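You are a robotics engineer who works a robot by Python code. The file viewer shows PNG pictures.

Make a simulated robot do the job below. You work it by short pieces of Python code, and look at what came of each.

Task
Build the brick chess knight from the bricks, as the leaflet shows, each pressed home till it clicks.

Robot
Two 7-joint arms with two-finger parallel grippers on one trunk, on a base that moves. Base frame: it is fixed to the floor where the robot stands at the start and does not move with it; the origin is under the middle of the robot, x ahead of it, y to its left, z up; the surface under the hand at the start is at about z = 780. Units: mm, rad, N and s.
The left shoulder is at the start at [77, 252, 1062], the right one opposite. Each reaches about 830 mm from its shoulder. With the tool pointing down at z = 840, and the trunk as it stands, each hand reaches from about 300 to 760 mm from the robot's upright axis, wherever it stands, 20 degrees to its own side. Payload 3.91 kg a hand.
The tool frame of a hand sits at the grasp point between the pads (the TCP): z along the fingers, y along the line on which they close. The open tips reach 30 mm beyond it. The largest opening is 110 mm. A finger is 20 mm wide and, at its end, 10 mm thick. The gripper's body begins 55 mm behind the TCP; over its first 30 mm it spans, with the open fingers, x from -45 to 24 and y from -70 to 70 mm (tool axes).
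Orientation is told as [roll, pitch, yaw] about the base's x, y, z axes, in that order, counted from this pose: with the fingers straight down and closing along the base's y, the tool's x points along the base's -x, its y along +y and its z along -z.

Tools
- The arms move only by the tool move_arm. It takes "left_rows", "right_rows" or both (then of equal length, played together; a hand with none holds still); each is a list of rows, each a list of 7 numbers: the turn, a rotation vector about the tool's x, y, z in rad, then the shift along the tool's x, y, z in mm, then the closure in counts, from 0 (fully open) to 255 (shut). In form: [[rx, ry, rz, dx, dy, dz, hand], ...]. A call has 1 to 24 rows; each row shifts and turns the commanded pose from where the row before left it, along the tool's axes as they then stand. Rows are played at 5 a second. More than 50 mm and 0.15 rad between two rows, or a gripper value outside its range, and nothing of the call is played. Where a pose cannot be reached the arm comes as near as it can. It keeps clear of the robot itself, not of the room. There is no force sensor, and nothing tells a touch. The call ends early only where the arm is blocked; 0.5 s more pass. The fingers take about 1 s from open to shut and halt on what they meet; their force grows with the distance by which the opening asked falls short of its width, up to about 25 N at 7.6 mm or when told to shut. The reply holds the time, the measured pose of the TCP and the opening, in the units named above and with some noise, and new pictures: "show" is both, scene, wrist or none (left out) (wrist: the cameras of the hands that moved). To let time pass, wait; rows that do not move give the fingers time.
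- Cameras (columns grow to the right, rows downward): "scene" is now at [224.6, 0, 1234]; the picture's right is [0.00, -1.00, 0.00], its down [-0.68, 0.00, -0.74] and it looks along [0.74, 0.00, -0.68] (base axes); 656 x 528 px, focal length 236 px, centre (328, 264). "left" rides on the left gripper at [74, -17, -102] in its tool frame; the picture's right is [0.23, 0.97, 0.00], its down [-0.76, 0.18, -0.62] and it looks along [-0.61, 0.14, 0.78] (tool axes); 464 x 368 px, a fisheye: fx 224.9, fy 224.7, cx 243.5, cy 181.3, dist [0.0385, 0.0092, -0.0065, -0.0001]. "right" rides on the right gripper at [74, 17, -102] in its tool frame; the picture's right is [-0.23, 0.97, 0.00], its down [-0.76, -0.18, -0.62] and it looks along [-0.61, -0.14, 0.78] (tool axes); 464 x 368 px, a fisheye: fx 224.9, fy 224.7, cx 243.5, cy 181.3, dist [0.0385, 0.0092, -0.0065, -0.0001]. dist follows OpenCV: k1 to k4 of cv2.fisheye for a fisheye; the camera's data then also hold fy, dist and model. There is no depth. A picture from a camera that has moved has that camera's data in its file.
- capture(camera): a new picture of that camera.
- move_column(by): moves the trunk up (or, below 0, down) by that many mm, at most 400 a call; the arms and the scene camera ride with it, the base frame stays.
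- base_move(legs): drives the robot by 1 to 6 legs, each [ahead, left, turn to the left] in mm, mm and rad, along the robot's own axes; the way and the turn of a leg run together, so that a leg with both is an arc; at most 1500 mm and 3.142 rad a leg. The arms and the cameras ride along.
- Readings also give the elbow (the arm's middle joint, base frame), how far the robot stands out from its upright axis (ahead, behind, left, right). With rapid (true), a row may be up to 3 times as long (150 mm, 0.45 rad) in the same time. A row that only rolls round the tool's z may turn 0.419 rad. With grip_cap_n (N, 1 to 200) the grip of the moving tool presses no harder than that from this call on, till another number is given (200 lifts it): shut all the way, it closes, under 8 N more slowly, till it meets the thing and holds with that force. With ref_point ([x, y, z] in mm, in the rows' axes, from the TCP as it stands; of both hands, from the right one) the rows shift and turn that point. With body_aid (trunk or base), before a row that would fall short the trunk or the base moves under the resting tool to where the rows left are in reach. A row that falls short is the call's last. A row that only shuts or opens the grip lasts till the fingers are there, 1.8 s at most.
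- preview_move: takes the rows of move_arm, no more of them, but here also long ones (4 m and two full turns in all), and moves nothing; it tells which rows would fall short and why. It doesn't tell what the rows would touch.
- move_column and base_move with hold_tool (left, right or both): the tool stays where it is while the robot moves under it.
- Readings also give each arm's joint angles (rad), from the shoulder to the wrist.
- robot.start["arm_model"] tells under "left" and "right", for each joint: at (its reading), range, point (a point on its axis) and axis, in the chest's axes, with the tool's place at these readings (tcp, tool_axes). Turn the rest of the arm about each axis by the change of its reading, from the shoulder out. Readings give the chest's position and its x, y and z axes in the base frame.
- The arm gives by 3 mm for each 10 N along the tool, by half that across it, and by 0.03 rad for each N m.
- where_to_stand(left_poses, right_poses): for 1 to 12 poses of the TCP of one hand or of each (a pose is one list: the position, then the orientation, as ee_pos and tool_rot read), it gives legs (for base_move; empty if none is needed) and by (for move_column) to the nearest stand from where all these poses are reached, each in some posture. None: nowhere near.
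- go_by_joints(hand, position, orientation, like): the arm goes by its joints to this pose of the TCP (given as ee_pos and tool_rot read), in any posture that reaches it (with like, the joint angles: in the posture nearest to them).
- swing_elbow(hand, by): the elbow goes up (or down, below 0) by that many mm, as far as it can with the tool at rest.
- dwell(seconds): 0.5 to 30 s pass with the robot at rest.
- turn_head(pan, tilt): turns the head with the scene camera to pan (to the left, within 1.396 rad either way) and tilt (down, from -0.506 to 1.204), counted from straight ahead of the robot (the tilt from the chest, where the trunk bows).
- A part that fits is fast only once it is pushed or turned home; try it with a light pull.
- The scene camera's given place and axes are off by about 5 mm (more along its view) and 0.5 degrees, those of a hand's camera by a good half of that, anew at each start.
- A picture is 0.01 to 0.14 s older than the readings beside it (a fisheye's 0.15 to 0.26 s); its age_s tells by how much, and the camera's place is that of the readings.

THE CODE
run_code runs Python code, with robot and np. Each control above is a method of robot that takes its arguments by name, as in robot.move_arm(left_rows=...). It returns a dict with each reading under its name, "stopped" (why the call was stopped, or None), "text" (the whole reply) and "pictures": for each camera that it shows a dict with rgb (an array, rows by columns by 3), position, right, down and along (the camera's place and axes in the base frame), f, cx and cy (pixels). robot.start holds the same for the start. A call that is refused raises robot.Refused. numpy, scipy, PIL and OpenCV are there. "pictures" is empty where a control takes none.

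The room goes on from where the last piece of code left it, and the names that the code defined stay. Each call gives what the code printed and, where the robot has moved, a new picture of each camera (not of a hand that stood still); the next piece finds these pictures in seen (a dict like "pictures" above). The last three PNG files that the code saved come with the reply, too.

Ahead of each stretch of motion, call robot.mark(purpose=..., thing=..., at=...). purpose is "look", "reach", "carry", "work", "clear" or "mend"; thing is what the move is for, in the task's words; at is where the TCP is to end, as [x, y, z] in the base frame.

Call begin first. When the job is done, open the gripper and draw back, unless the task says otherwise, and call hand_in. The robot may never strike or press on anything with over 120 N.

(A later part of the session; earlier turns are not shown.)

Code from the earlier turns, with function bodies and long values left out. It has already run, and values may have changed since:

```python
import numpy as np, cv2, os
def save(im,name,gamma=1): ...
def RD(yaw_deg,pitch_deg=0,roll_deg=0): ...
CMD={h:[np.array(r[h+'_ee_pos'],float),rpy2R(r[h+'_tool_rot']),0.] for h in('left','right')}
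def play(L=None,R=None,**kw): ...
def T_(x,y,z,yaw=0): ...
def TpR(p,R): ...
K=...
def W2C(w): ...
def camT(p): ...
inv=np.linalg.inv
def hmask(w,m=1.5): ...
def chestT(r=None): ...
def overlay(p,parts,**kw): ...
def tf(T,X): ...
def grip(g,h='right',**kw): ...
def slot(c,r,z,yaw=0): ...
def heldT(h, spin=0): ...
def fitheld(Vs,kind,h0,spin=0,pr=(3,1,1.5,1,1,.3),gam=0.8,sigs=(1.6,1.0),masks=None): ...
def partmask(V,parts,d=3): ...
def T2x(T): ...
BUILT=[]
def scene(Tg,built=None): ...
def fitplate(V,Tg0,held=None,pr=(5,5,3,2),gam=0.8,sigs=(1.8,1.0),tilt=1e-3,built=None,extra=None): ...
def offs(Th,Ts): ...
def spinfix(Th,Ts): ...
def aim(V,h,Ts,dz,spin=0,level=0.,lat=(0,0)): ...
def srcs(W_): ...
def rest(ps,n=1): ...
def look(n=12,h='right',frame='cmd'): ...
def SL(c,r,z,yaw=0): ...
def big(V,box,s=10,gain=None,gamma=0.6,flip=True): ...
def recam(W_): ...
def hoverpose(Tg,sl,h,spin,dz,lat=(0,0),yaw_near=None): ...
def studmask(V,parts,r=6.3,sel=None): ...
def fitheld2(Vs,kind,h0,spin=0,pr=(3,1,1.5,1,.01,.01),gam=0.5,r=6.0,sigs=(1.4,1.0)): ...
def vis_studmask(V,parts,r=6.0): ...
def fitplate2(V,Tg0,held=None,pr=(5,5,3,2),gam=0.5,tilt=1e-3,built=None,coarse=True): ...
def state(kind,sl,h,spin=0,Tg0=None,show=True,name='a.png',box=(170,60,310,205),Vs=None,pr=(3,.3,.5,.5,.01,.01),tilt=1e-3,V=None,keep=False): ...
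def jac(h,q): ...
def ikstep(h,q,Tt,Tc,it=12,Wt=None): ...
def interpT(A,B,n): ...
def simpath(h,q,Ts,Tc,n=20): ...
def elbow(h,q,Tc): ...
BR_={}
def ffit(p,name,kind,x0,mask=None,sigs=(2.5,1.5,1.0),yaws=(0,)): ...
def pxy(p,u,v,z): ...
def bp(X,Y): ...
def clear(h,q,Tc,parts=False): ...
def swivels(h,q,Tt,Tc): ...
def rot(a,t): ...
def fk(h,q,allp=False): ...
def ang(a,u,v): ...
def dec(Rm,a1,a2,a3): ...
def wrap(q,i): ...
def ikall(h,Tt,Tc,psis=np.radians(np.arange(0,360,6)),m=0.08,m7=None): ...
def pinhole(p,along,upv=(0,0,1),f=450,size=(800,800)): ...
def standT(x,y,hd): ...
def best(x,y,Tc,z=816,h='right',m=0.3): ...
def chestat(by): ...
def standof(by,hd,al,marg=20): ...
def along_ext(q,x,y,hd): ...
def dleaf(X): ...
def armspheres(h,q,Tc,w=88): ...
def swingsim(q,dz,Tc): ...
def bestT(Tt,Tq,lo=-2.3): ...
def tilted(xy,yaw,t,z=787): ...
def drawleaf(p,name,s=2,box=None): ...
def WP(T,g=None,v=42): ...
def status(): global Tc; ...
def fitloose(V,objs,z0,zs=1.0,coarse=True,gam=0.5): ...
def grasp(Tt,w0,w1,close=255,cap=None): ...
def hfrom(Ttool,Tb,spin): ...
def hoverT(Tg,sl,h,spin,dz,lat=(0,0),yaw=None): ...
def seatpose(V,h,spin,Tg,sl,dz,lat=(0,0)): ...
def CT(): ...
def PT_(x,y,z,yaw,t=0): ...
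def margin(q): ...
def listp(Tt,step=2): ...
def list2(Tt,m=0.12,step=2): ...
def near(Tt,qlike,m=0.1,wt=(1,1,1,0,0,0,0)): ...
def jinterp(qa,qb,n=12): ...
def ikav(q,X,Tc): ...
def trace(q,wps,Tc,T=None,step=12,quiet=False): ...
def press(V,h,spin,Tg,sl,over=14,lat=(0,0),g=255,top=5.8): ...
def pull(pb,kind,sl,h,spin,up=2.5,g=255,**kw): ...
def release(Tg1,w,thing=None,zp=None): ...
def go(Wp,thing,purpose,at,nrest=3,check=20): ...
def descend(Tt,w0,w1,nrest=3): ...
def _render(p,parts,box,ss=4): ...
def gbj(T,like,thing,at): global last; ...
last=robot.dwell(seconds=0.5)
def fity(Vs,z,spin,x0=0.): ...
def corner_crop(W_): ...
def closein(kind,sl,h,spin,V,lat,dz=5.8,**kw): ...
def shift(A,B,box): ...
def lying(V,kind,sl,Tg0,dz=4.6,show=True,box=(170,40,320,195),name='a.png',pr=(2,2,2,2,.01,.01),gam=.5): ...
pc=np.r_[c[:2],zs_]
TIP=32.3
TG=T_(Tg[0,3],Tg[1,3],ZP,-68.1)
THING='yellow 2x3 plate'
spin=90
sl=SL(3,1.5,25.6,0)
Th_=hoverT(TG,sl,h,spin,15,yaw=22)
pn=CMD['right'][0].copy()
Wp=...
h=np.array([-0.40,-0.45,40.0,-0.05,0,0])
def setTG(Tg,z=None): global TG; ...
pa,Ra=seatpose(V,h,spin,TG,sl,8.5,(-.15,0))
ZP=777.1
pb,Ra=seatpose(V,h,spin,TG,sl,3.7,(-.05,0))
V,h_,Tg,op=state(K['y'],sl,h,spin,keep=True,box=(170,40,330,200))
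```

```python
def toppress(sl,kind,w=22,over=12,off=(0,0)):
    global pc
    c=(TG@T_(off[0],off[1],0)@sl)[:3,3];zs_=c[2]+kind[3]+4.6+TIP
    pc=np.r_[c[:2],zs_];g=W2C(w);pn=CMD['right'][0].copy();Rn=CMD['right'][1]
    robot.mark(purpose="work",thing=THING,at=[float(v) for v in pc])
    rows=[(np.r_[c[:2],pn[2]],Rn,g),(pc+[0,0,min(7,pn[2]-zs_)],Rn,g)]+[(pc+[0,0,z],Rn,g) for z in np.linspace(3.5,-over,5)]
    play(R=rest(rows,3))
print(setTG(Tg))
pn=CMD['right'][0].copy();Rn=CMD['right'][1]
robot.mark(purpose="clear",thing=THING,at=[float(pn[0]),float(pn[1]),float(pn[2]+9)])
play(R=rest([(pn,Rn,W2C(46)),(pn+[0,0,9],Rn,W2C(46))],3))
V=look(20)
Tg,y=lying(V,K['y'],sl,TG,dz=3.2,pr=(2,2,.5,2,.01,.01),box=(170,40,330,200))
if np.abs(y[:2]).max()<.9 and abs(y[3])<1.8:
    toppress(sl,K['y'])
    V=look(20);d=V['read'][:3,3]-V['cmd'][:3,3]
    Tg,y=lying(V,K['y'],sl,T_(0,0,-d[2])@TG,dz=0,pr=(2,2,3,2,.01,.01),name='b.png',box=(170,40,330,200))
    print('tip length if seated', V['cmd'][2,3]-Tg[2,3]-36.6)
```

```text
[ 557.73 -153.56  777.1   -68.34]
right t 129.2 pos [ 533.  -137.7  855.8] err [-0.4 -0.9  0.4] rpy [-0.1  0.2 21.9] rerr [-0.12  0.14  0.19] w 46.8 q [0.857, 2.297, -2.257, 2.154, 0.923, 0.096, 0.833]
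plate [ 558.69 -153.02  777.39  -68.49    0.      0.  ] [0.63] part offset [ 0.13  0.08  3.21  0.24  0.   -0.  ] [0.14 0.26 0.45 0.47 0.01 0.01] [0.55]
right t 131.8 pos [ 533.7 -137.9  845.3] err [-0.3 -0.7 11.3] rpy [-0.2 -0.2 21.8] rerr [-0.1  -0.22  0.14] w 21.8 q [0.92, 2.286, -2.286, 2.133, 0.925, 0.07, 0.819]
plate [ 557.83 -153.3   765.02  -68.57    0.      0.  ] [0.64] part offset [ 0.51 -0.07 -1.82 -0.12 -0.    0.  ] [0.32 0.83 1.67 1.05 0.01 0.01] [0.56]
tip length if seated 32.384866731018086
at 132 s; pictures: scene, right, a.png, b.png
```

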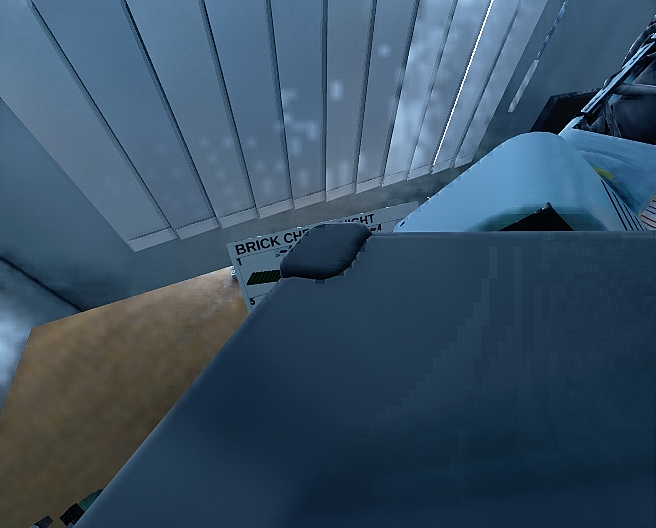

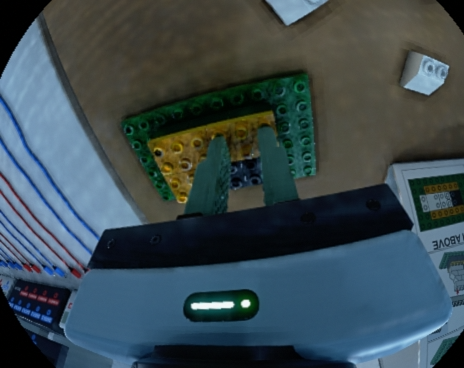

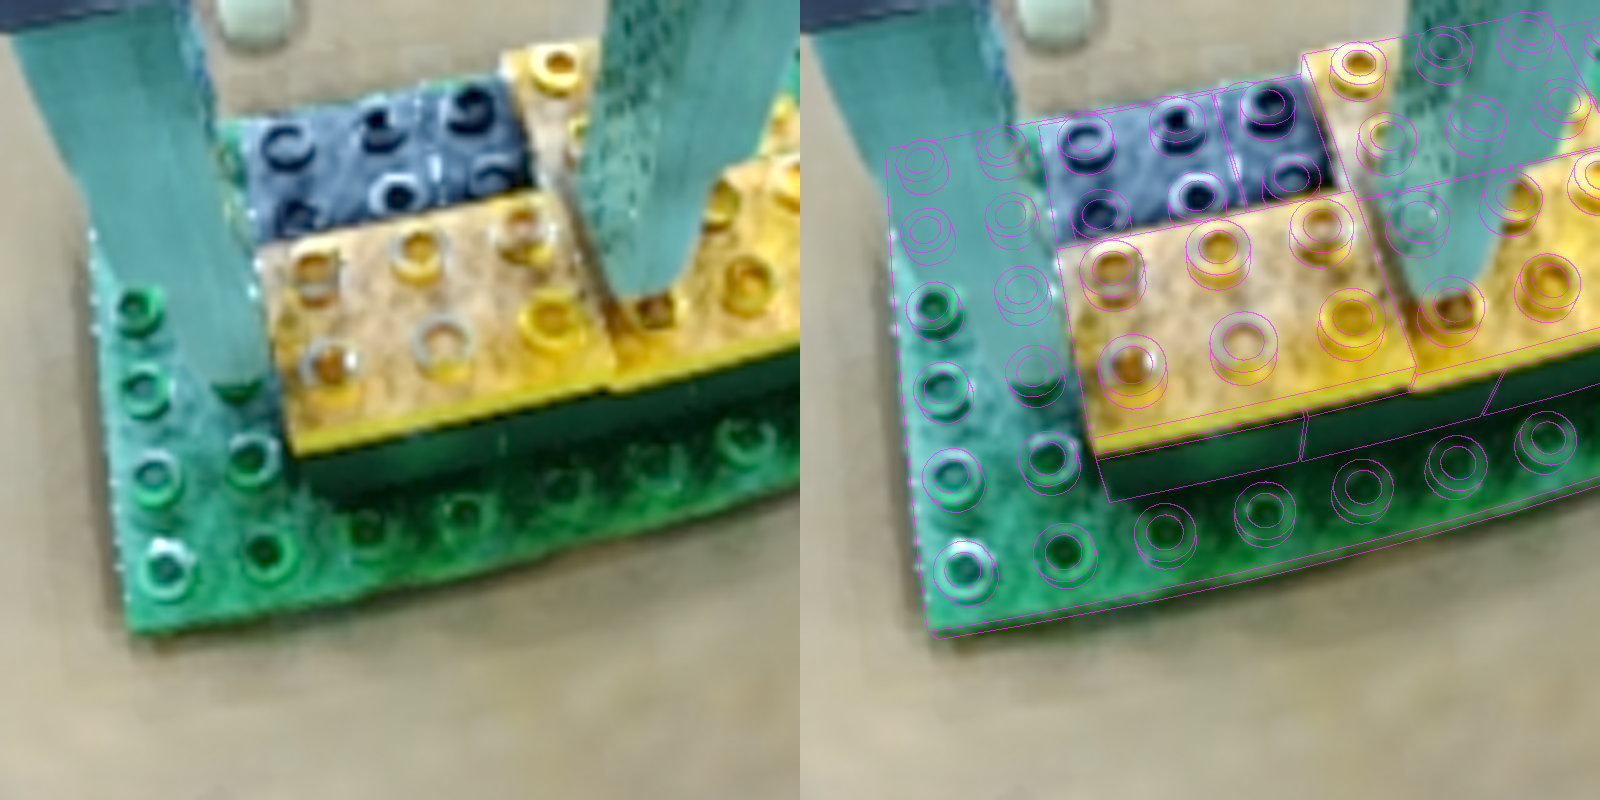

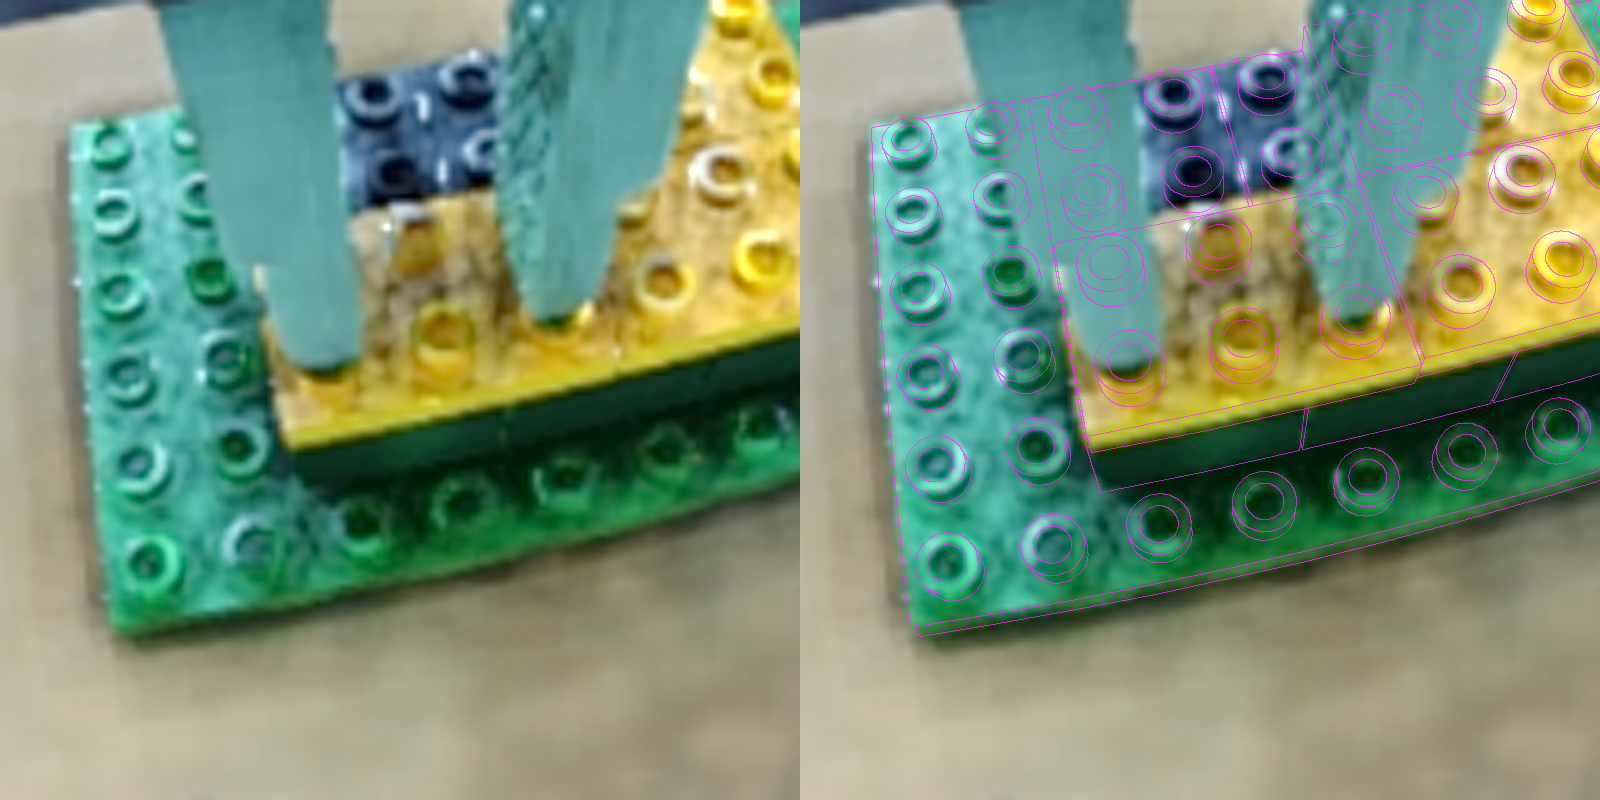

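```python
BUILT.append(('y3',K['y'],sl.copy()))
TG=T_(557.8,-153.4,ZP,-68.5)
Tc=chestT();q0=last['right_joint angles']
up_=PT_(545,-134,885,22)
def rt(q0,Ts,back=None,quiet=False):
    q=trace(q0,Ts,Tc,quiet=quiet);w=list(trace.worst)
    if back: q=trace(q,back,Tc,quiet=quiet);w2=trace.worst;print('  => out',np.round(w,2),'back',np.round(w2,2),q.round(2))
    return q
for yw,ys in ((42,(35,55,55)),(42,(60,90,75)),(222,(75,120,170))):
    print('yaw',yw,ys)
    out=[up_,PT_(760,-70,900,ys[0]),PT_(840,80,900,ys[1]),PT_(820,240,900,ys[2]),PT_(761,363,858,yw),PT_(761,363,819,yw)]
    rt(q0,out,out[-2:0:-1]+[PT_(563,-125,860,22)])
```

```text
yaw 42 (35, 55, 55)
  to [ 545. -134.  885.] arm 168 hand 102 j2 0.25 err 0.000 dq 0.09 [ 0.67  2.32 -2.15  2.17  0.92  0.21  0.89] E [ 546.  -50. 1372.]
  to [760. -70. 900.] arm 77 hand 48 j2 0.26 err 0.000 dq 0.05 [-0.11  2.25 -1.37  1.73  0.69  0.58  1.48] E [ 650.   82. 1335.]
  to [840.  80. 900.] arm 64 hand 54 j2 0.16 err 0.000 dq 0.05 [-0.38  2.4  -0.93  1.6   0.52  0.61  1.65] E [ 662.  168. 1327.]
  to [820. 240. 900.] arm 87 hand 55 j2 0.16 err 0.000 dq 0.09 [-0.3   2.4  -0.47  1.68 -0.34  0.53  2.64] E [ 655.  170. 1341.]
  to [761. 363. 858.] arm 58 hand 63 j2 0.00 err 0.067 dq 0.10 [-0.57  2.57 -0.23  1.71 -0.17  0.4   3.  ] E [ 653.  255. 1310.]
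  to [761. 363. 819.] arm 46 hand 70 j2 0.00 err 0.061 dq 0.04 [-0.68  2.57 -0.19  1.65 -0.16  0.35  3.  ] E [ 660.  268. 1281.]
  to [761. 363. 858.] arm 49 hand 64 j2 0.00 err 0.067 dq 0.03 [-0.57  2.57 -0.23  1.71 -0.17  0.4   3.  ] E [ 653.  255. 1310.]
  to [820. 240. 900.] arm 63 hand 63 j2 0.00 err 0.043 dq 0.10 [-0.3   2.4  -0.47  1.68 -0.34  0.53  2.64] E [ 655.  170. 1341.]
  to [840.  80. 900.] arm 78 hand 55 j2 0.18 err 0.000 dq 0.03 [ 0.04  2.18 -0.88  1.6  -0.4   0.59  2.33] E [ 647.   62. 1330.]
  to [760. -70. 900.] arm 64 hand 54 j2 0.37 err 0.000 dq 0.05 [ 0.44  2.2  -1.5   1.73 -0.22  0.49  2.2 ] E [ 602.   -8. 1348.]
  to [ 563. -125.  860.] arm 83 hand 47 j2 0.25 err 0.000 dq 0.05 [ 0.87  2.31 -2.16  2.13 -0.2   0.09  2.01] E [ 526.  -82. 1353.]
  => out [46.1   0.    0.07  0.1   0.11] back [46.73  0.    0.07  0.1   0.09] [ 0.87  2.31 -2.16  2.13 -0.2   0.09  2.01]
yaw 42 (60, 90, 75)
  to [ 545. -134.  885.] arm 168 hand 102 j2 0.25 err 0.000 dq 0.09 [ 0.67  2.32 -2.15  2.17  0.92  0.21  0.89] E [ 546.  -50. 1372.]
  to [760. -70. 900.] arm 80 hand 51 j2 0.26 err 0.000 dq 0.05 [-0.02  2.24 -1.39  1.73  0.56  0.54  1.15] E [ 643.   67. 1341.]
  to [840.  80. 900.] arm 64 hand 47 j2 0.20 err 0.000 dq 0.04 [-0.31  2.36 -0.92  1.6   0.36  0.58  1.15] E [ 660.  148. 1332.]
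  to [820. 240. 900.] arm 86 hand 83 j2 0.16 err 0.000 dq 0.10 [-0.3   2.4  -0.47  1.68 -0.34  0.53  2.29] E [ 655.  169. 1341.]
  to [761. 363. 858.] arm 58 hand 64 j2 0.00 err 0.067 dq 0.13 [-0.57  2.57 -0.23  1.71 -0.17  0.4   3.  ] E [ 653.  255. 1310.]
  to [761. 363. 819.] arm 46 hand 70 j2 0.00 err 0.061 dq 0.04 [-0.68  2.57 -0.19  1.65 -0.16  0.35  3.  ] E [ 660.  268. 1281.]
  to [761. 363. 858.] arm 49 hand 64 j2 0.00 err 0.067 dq 0.03 [-0.57  2.57 -0.23  1.71 -0.17  0.4   3.  ] E [ 653.  255. 1310.]
  to [820. 240. 900.] arm 64 hand 64 j2 0.00 err 0.035 dq 0.12 [-0.24  2.32 -0.42  1.68 -0.57  0.57  2.46] E [ 659.  143. 1335.]
  to [840.  80. 900.] arm 73 hand 83 j2 0.27 err 0.000 dq 0.05 [ 0.21  2.11 -0.9   1.6  -0.67  0.65  1.91] E [ 640.   30. 1320.]
  to [760. -70. 900.] arm 64 hand 47 j2 0.37 err 0.000 dq 0.05 [ 0.55  2.2  -1.53  1.73 -0.39  0.5   1.89] E [ 593.  -24. 1346.]
  to [ 563. -125.  860.] arm 83 hand 49 j2 0.25 err 0.000 dq 0.05 [ 0.87  2.31 -2.16  2.13 -0.18  0.09  1.98] E [ 526.  -81. 1353.]
  => out [46.1   0.    0.07  0.13  0.11] back [46.97  0.    0.07  0.12  0.09] [ 0.87  2.31 -2.16  2.13 -0.18  0.09  1.98]
yaw 222 (75, 120, 170)
  to [ 545. -134.  885.] arm 168 hand 102 j2 0.25 err 0.000 dq 0.09 [ 0.67  2.32 -2.15  2.17  0.92  0.21  0.89] E [ 546.  -50. 1372.]
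  to [760. -70. 900.] arm 82 hand 56 j2 0.26 err 0.000 dq 0.05 [ 0.04  2.23 -1.4   1.73  0.47  0.52  0.95] E [ 638.   57. 1344.]
  to [840.  80. 900.] arm 64 hand 50 j2 0.25 err 0.000 dq 0.04 [-0.22  2.31 -0.9   1.6   0.16  0.56  0.78] E [ 658.  126. 1335.]
  to [820. 240. 900.] arm 85 hand 80 j2 0.16 err 0.000 dq 0.06 [-0.3   2.4  -0.47  1.68 -0.34  0.53  0.63] E [ 655.  170. 1341.]
  to [761. 363. 858.] arm 62 hand 78 j2 0.16 err 0.000 dq 0.04 [-0.53  2.4  -0.01  1.7  -0.87  0.55  0.42] E [ 669.  211. 1300.]
  to [761. 363. 819.] arm 48 hand 68 j2 0.16 err 0.000 dq 0.05 [-0.66  2.4   0.04  1.65 -0.89  0.49  0.44] E [ 677.  223. 1271.]
  to [761. 363. 858.] arm 52 hand 71 j2 0.17 err 0.000 dq 0.04 [-0.53  2.39  0.    1.7  -0.89  0.56  0.44] E [ 670.  208. 1299.]
  to [820. 240. 900.] arm 64 hand 84 j2 0.18 err 0.000 dq 0.03 [-0.22  2.29 -0.4   1.68 -0.65  0.59  0.86] E [ 660.  133. 1331.]
  to [840.  80. 900.] arm 79 hand 79 j2 0.29 err 0.000 dq 0.04 [ 0.01  2.19 -0.88  1.6  -0.36  0.58  1.16] E [ 648.   68. 1332.]
  to [760. -70. 900.] arm 64 hand 50 j2 0.36 err 0.000 dq 0.04 [ 0.32  2.21 -1.47  1.73 -0.02  0.48  1.33] E [ 613.   10. 1349.]
  to [ 563. -125.  860.] arm 83 hand 53 j2 0.28 err 0.000 dq 0.05 [ 0.81  2.29 -2.14  2.13  0.34  0.09  1.48] E [ 537.  -73. 1353.]
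  => out [47.75  0.16  0.    0.09  0.11] back [49.68  0.17  0.    0.05  0.09] [ 0.81  2.29 -2.14  2.13  0.34  0.09  1.48]
at 132 s; pictures: none, as the robot has not moved
```

```python
pn=CMD['right'][0].copy();Rn=CMD['right'][1]
Wp=[(TpR(pn+[0,0,20],Rn),W2C(22),12),(PT_(565,-132,885,29),W2C(30),36),(PT_(760,-70,900,80),W2C(56)),(PT_(840,80,900,125),None),(PT_(820,240,900,175),None),(PT_(761,363,858,222),None)]
ok=go(Wp,THING,'reach',[761,363,819])
V=look(20)
d=V['read'][:3,3]-V['cmd'][:3,3]
x,ims=fitloose(V,[(K['y'],BR_['y4'][1])],777.1-d[2],zs=1.5)
save(ims[0],'a.png');save(big(V,(0,0,464,368),s=2),'b.png')
```

```text
sim worst clear 51 margin 0.16 err 0.000 dq 0.09 q6min 0.08 [-0.53  2.4  -0.01  1.7  -0.87  0.55  0.42]
right t 138.8 pos [762.3 361.  856.6] err [ 1.3 -2.  -1.4] rpy [   0.2   -0.1 -137.9] rerr [-0.21 -0.11  0.09] w 55.8 q [-0.522, 2.375, 0.019, 1.703, -0.932, 0.578, 0.466]
clear arm 61 hand 78 chest [142.8, 270.9, 1181.8] Lelbow along 629 fk-read [-0.8  0.4  0.3]
outline [[760.9, 364.6, -47.7]] | studs z 777.52(0.87) [[760.77, 364.3, -48.04]] [0.69]
at 139 s; pictures: scene, right, a.png, b.png
```

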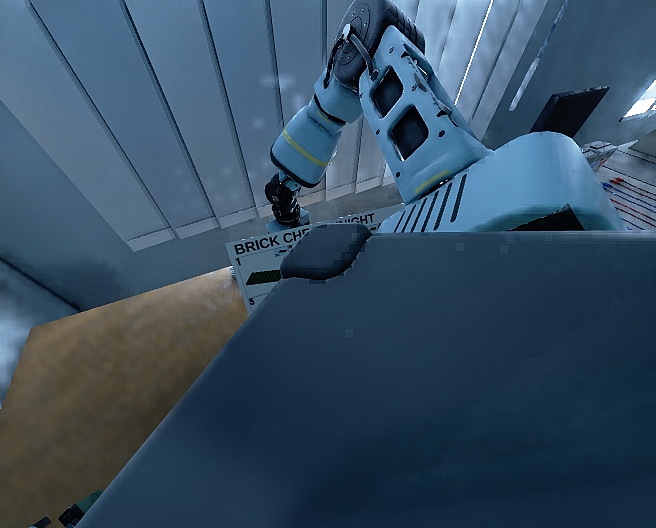

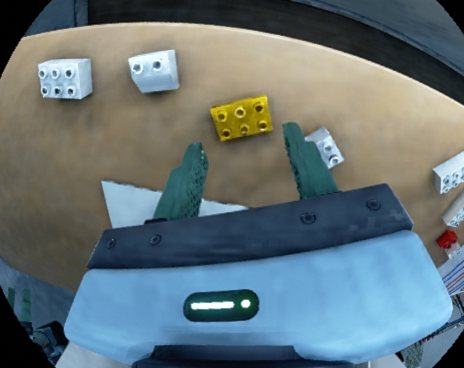

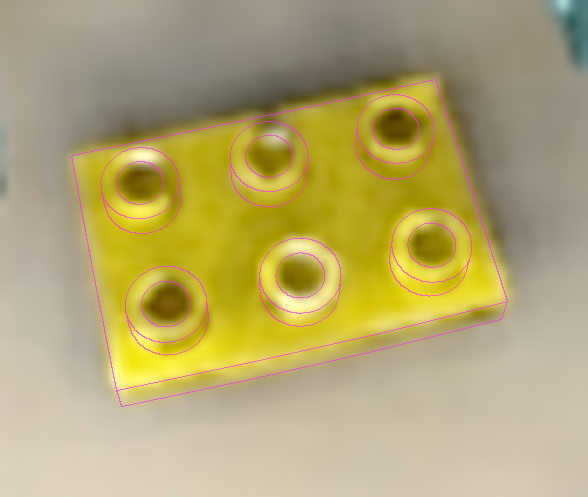

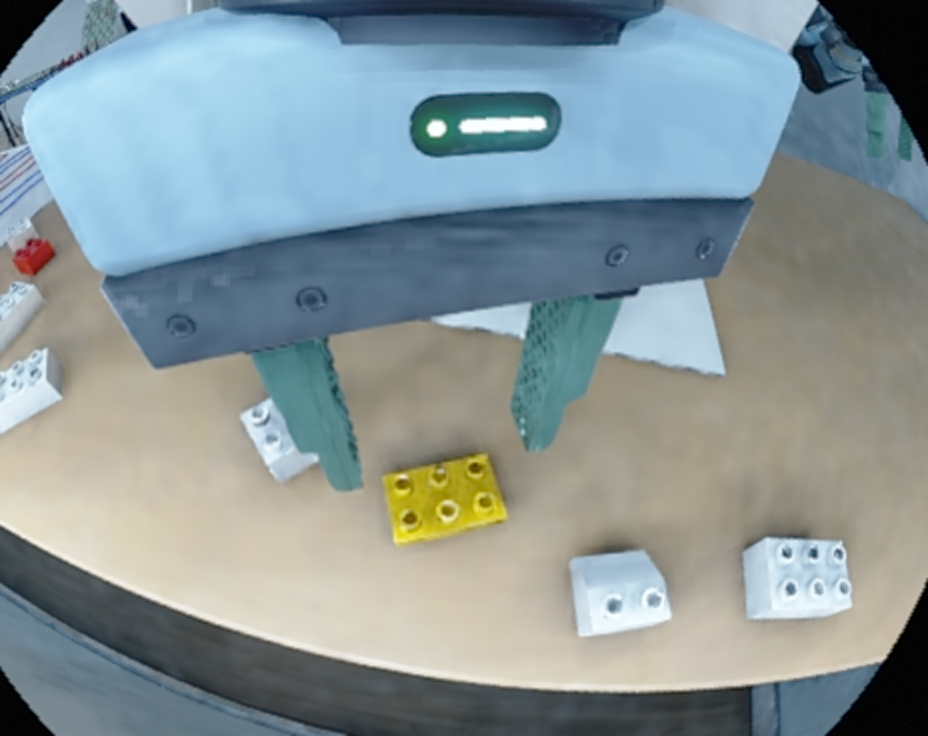

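```python
Vy4=V;xy4=x.copy()
x2,ims=fitloose(V,[(K['sl'],BR_['ws3'][1]),(K['b23'],BR_['w23b'][1])],x[0],zs=.7)
BR_['ws3']=(K['sl'],x2[1:4]);BR_['w23b']=(K['b23'],x2[4:7])
save(overlay(V,[('o',K['sl'],T_(x2[1],x2[2],x2[0],x2[3]))],s=10),'b.png')
Tb=T_(x[1],x[2],x[0]+.2,x[3]);spin=90
h=np.array([0,-0.28,39.6,0,0,0.])
Tt=Tb@inv(heldT(h,spin))
if Tt[:3,1]@RD(222)[:,1]<0: Tb=Tb@T_(0,0,0,180);Tt=Tb@inv(heldT(h,spin))
robot.mark(purpose='reach',thing=THING,at=[float(v) for v in Tt[:3,3]])
descend(Tt,54,52)
V=look(20)
x,ims=fitloose(V,[(K['y'],T2x(Tb)[[0,1,3]])],x[0],zs=2,coarse=False)
hn=hfrom(V['tool'],T_(x[1],x[2],x[0],x[3]),spin);print('h now',hn.round(2))
save(ims[0],'a.png');status()
```

```text
outline [[766.8, 445.9, -150.1], [731.9, 529.3, -72.5]] | studs z 777.79(0.38) [[767.11, 445.86, -150.91], [732.38, 529.04, -72.63]] [0.91, 0.89]
right t 140.1 pos [761.5 363.  816.7] err [ 0.5 -1.1 -0.6] rpy [   0.2   -0.2 -137.9] rerr [-0.29 -0.03  0.13] w 52.5 q [-0.661, 2.388, 0.065, 1.642, -0.934, 0.513, 0.471]
outline [[760.8, 364.3, -48.0]] | studs z 776.89(0.71) [[760.89, 363.0, -48.12]] [0.63]
h now [-0.78  0.77 40.42 -0.08  0.    0.  ]
clear arm 47 hand 68 chest [142.7, 270.9, 1181.8] Lelbow along 629 fk-read [-0.1  1.   0.8]
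at 140 s; pictures: scene, right, b.png, a.png
```

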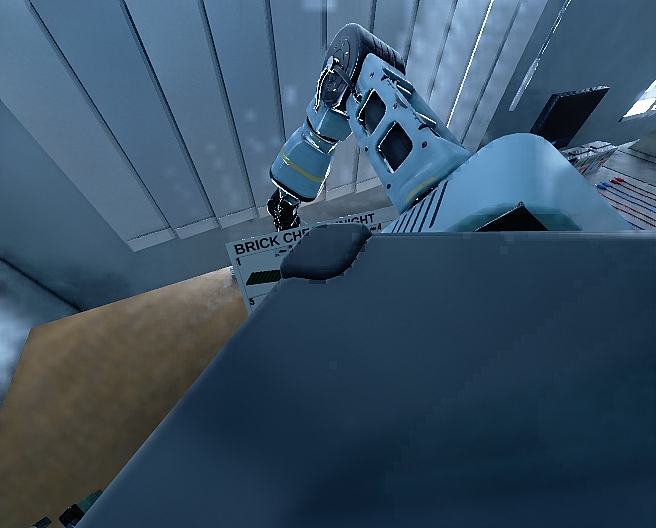

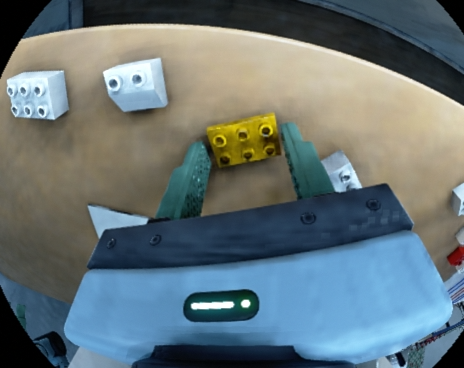

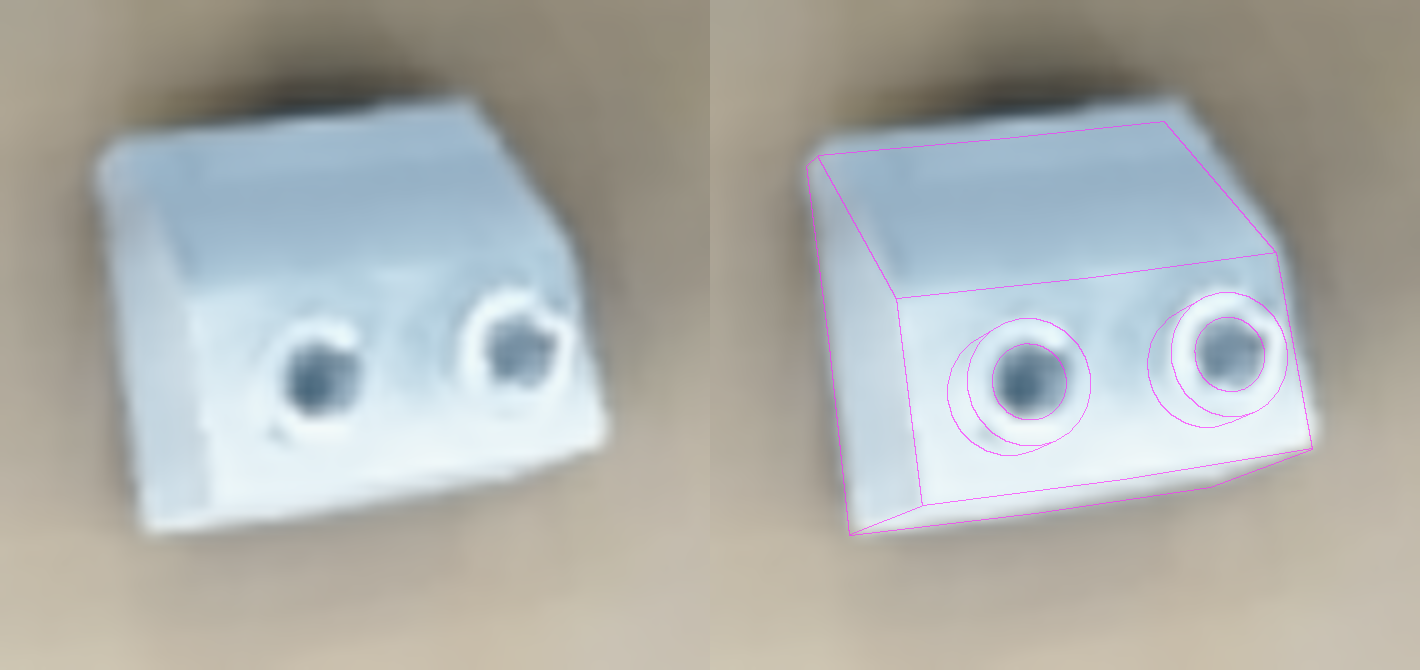

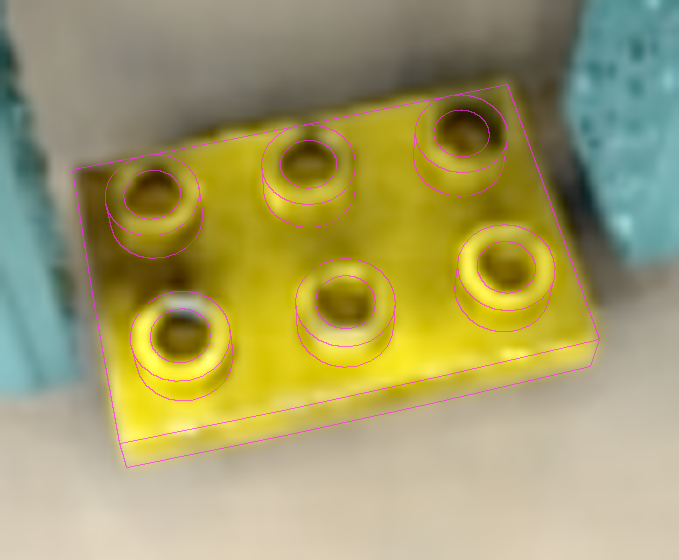

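```python
Vy4b=V
Tt=CT()@T_(-0.5,0.6,0.5)
pg,Rg=Tt[:3,3],Tt[:3,:3]
play(R=[(pg,Rg,W2C(50)),(pg,Rg,255),(pg,Rg,255),(pg,Rg,255)])
V=look(20);print(V['w'])
def fitboth(V,kind,h,spin,pr=(3,.5,3,.5,.01,.01),gam=.5,box=(190,100,300,195),name='a.png'):
    hh,sd,q=fitheld2([V],kind,h,spin,pr=pr,gam=gam)
    hb,sdb,qb=fitheld([V],kind,hh,spin,pr=pr,gam=.7,masks=[hmask(V['w'],m=.5)],sigs=(1.4,1.0))
    print('studs',hh.round(2),sd.round(2),q,'outline',hb.round(2),sdb.round(2),qb)
    if name: save(overlay(V,[('H',kind,V['tool']@heldT(hh,spin))],s=6,box=box),name)
    return hh,hb
hh,hb=fitboth(V,K['y'],np.array([0,-.28,39.9,0.1,0,0]),spin)
# slope profile from the two stored views
import copy
```

```text
right t 141.3 pos [761.7 362.5 816.9] err [ 0.7 -0.8  0.1] rpy [   0.1   -0.2 -137.9] rerr [-0.24  0.09  0.13] w 40.7 q [-0.661, 2.381, 0.07, 1.639, -0.93, 0.518, 0.463]
40.7
studs [-0.13 -0.11 39.53  0.09 -0.    0.  ] [0.48 0.16 0.9  0.31 0.01 0.01] [0.59] outline [-0.25 -0.12 39.61  0.02 -0.    0.  ] [0.28 0.11 0.51 0.24 0.01 0.01] [0.62]
at 141 s; pictures: scene, right, a.png
```

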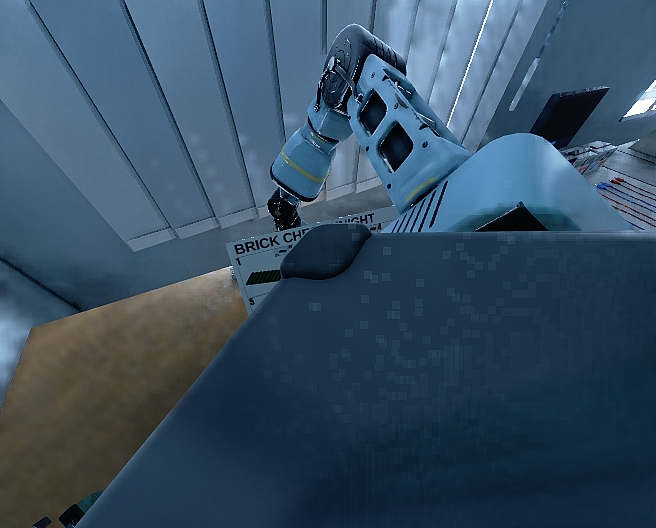

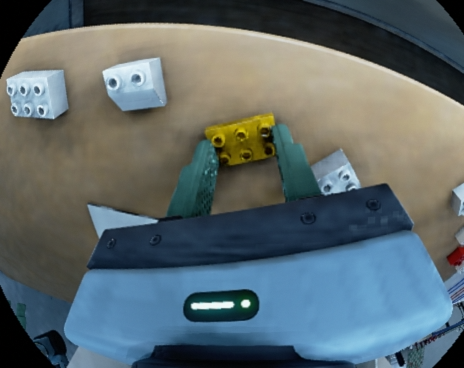

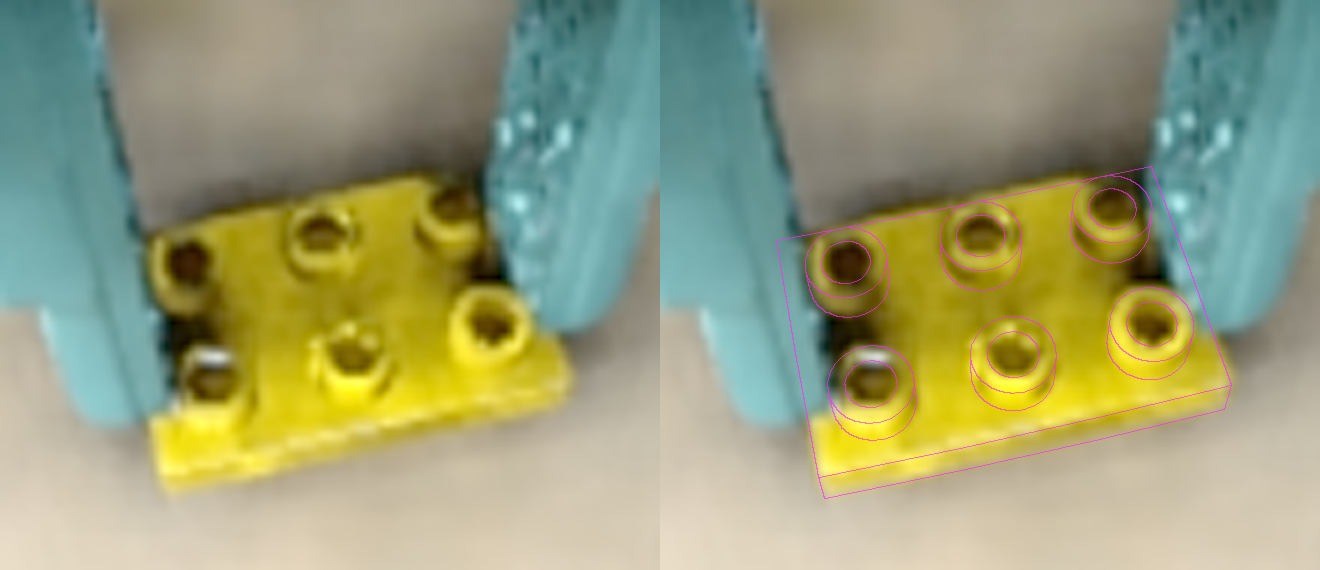

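```python
h=np.array([-0.25,-0.2,39.7,0.05,0,0]);Vg=V
sl=SL(3,3.5,25.6,0)
Th_=hoverT(TG,sl,h,spin,13,yaw=22)
pn=CMD['right'][0].copy()
Wp=[(TpR(pn+[0,0,42],CMD['right'][1]),255,24),(PT_(820,240,900,175),None),(PT_(840,80,900,125),None),(PT_(760,-70,905,80),None),(T_(0,0,30)@Th_,None),(Th_,None,16)]
ok=go(Wp,THING,'carry',hoverT(TG,sl,h,spin,0,yaw=22)[:3,3])
V,h_,Tg,op=state(K['y'],sl,h,spin,pr=(3,.3,.6,.5,.01,.01),box=(170,30,330,190))
```

```text
sim worst clear 50 margin 0.19 err 0.000 dq 0.05 q6min 0.09 [ 0.83  2.29 -2.14  2.13  0.3   0.09  1.54]
right t 148.2 pos [ 562.7 -124.9  855.3] err [-0.9  0.2 -0.1] rpy [-0.1 -0.1 21.3] rerr [-0.01 -0.13 -0.14] w 40.7 q [0.829, 2.29, -2.15, 2.133, 0.358, 0.084, 1.473]
clear arm 148 hand 85 chest [142.8, 271.0, 1181.8] Lelbow along 629 fk-read [-0.3 -0.8  0.5]
held [-0.43 -0.35 39.66  0.32 -0.   -0.  ] [0.71] plate [ 559.31 -152.82  777.18  -68.26    0.      0.  ] [0.55] 
  OFFSET (plate axes) [ 0.19 -1.33 12.96  0.03] read-cmd [-0.9  0.2 -0.1]
at 148 s; pictures: scene, right, a.png
```

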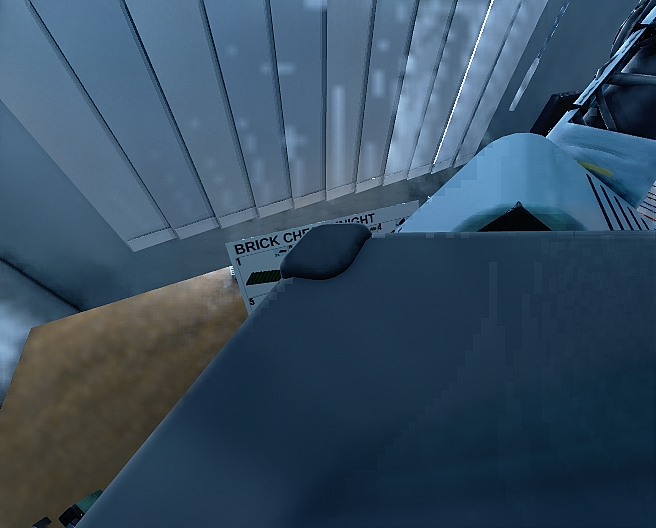

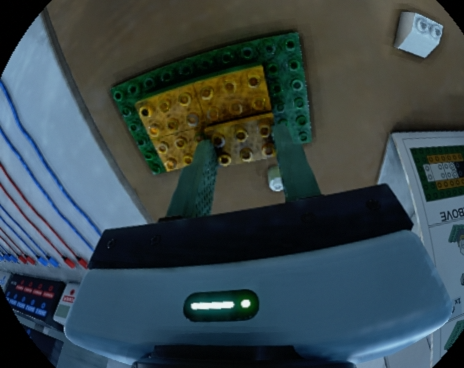

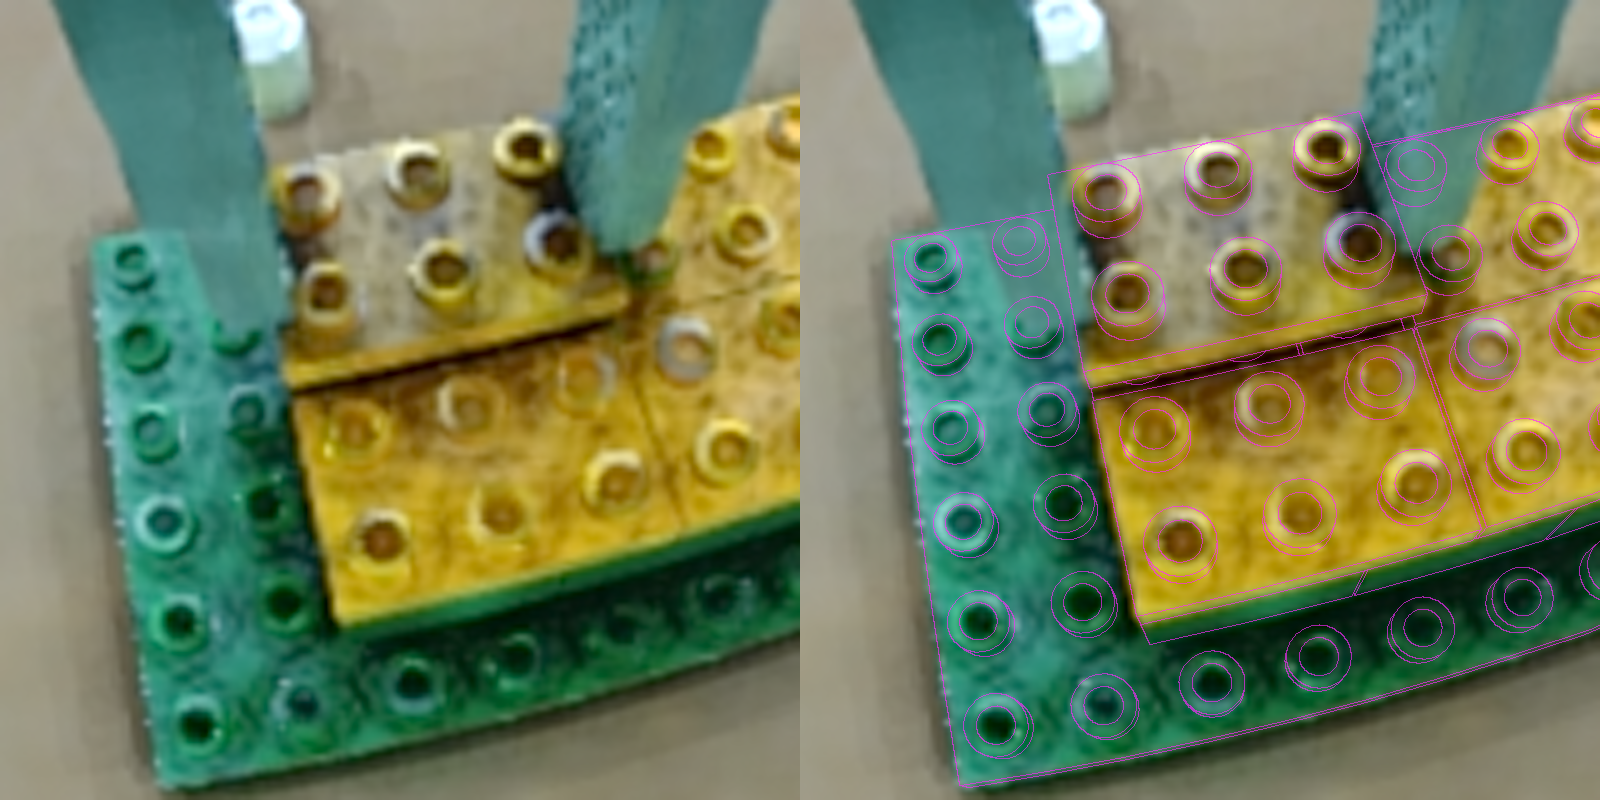

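```python
h=np.array([-0.35,-0.3,39.7,0.2,0,0])
print(setTG(Tg))
pa,Ra=seatpose(V,h,spin,TG,sl,8.5,(-.2,0.1));pb,_=seatpose(V,h,spin,TG,sl,4.6,(-.2,0.1))
play(R=rest([(pa,Ra,255),(pb,Ra,255)],3))
V,h_,Tg,op=state(K['y'],sl,h,spin,keep=True,box=(170,30,330,190))
```

```text
[ 559.34 -152.83  777.1   -68.26]
right t 149.3 pos [ 564.3 -125.6  846.3] err [-0.6 -1.4 -0.7] rpy [-0.1 -0.2 21.3] rerr [ 0.01 -0.18 -0.23] w 40.7 q [0.852, 2.269, -2.161, 2.122, 0.361, 0.068, 1.471]
held [-0.35 -0.3  39.7   0.2   0.    0.  ] None plate [ 559.4  -153.1   776.89  -68.17    0.      0.  ] [0.56] 
  OFFSET (plate axes) [-0.45  0.18  4.81 -0.09] read-cmd [-0.6 -1.4 -0.7]
at 149 s; pictures: scene, right, a.png
```

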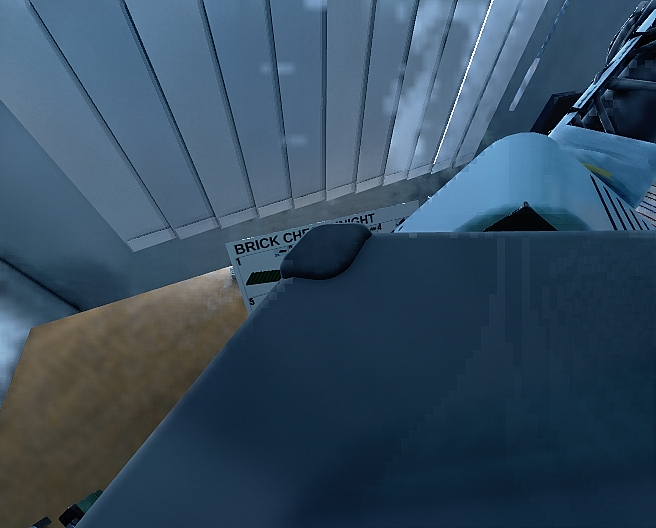

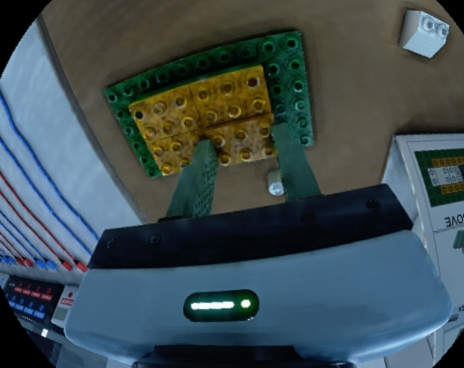

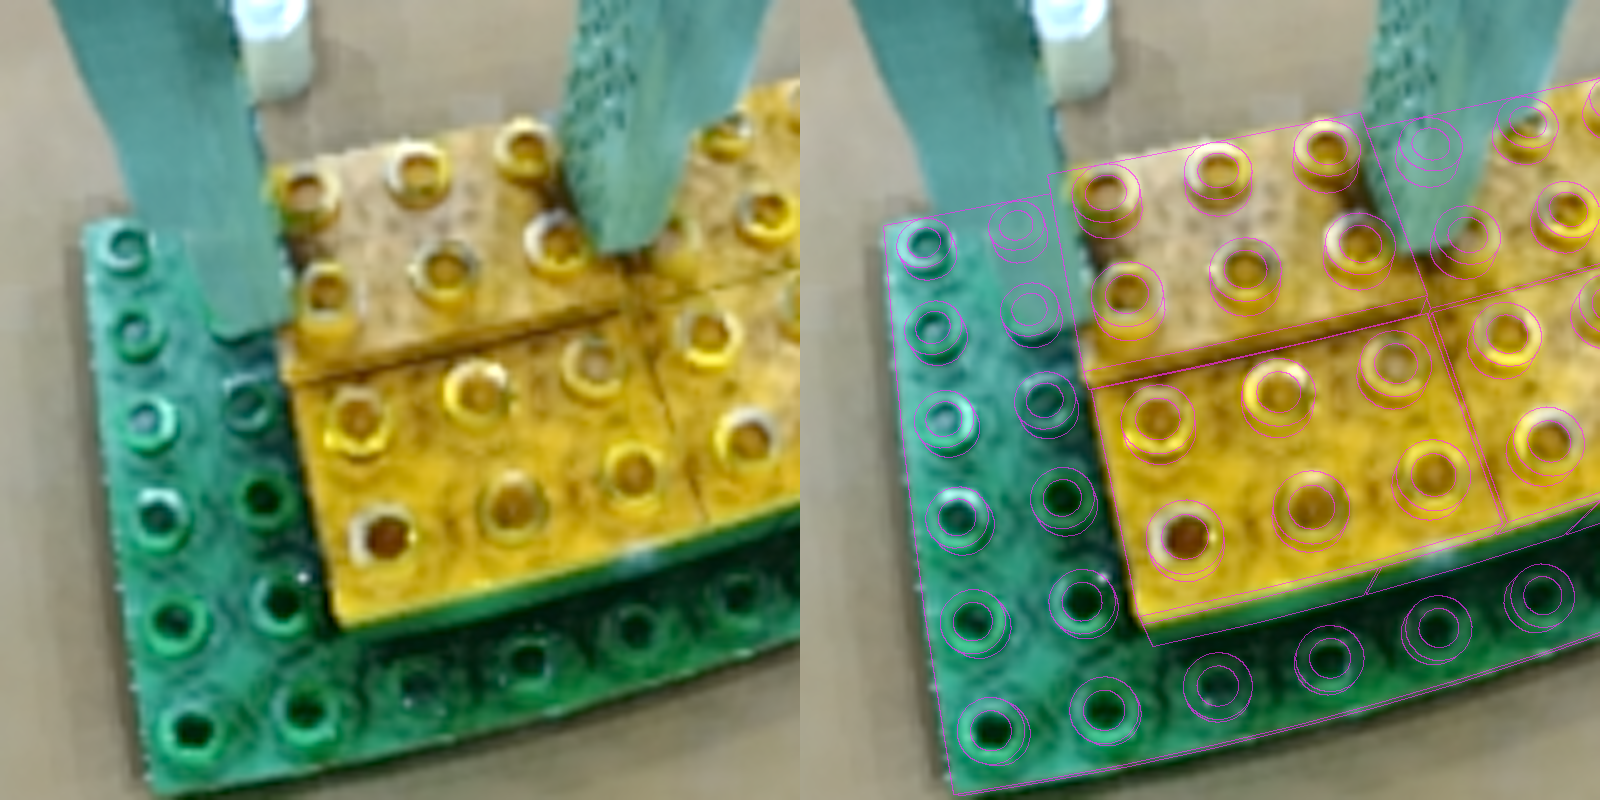

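```python
print(setTG(Tg))
pn,Rn=seatpose(V,h,spin,TG,sl,3.6,(-.05,0));print(pn-CMD['right'][0])
play(R=rest([(pn,Rn,255)],1),quiet=True)
robot.mark(purpose="clear",thing=THING,at=[float(pn[0]),float(pn[1]),float(pn[2]+9)])
play(R=rest([(pn,Rn,W2C(46)),(pn+[0,0,9],Rn,W2C(46))],3))
V=look(20)
Tg,y=lying(V,K['y'],sl,TG,dz=3.2,pr=(2,2,.5,2,.01,.01),box=(170,30,330,190))
if np.abs(y[:2]).max()<.7 and abs(y[3])<1.8:
    toppress(sl,K['y'])
    V=look(20);d=V['read'][:3,3]-V['cmd'][:3,3]
    Tg,y=lying(V,K['y'],sl,T_(0,0,-d[2])@TG,dz=0,pr=(2,2,3,2,.01,.01),name='b.png',box=(170,30,330,190))
    print('tip length if seated', V['cmd'][2,3]-Tg[2,3]-36.6)
```

```text
[ 559.31 -153.07  777.1   -68.17]
[-0.11252374 -0.4133559  -1.        ]
right t 151.2 pos [ 564.8 -125.7  855. ] err [ 0.  -1.1 -0. ] rpy [-0.1 -0.1 21.3] rerr [-0.01 -0.13 -0.32] w 46.6 q [0.824, 2.286, -2.143, 2.133, 0.363, 0.084, 1.471]
plate [ 560.33 -154.77  776.98  -68.03   -0.      0.  ] [0.56] part offset [ 0.22  0.12  3.43 -0.42  0.    0.  ] [0.14 0.25 0.44 0.4  0.01 0.01] [0.55]
right t 153.6 pos [ 563.7 -125.2  845.1] err [-1.5 -0.4 11.1] rpy [-0.2 -0.3 21.4] rerr [-0.11 -0.35 -0.21] w 21.9 q [0.86, 2.262, -2.166, 2.112, 0.368, 0.07, 1.464]
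plate [ 560.46 -155.34  764.96  -68.12   -0.      0.  ] [0.62] part offset [ 0.1   0.2  -0.59 -0.16  0.    0.  ] [0.27 0.74 1.43 0.98 0.01 0.01] [0.62]
tip length if seated 32.4386818158297
at 154 s; pictures: scene, right, a.png, b.png
```

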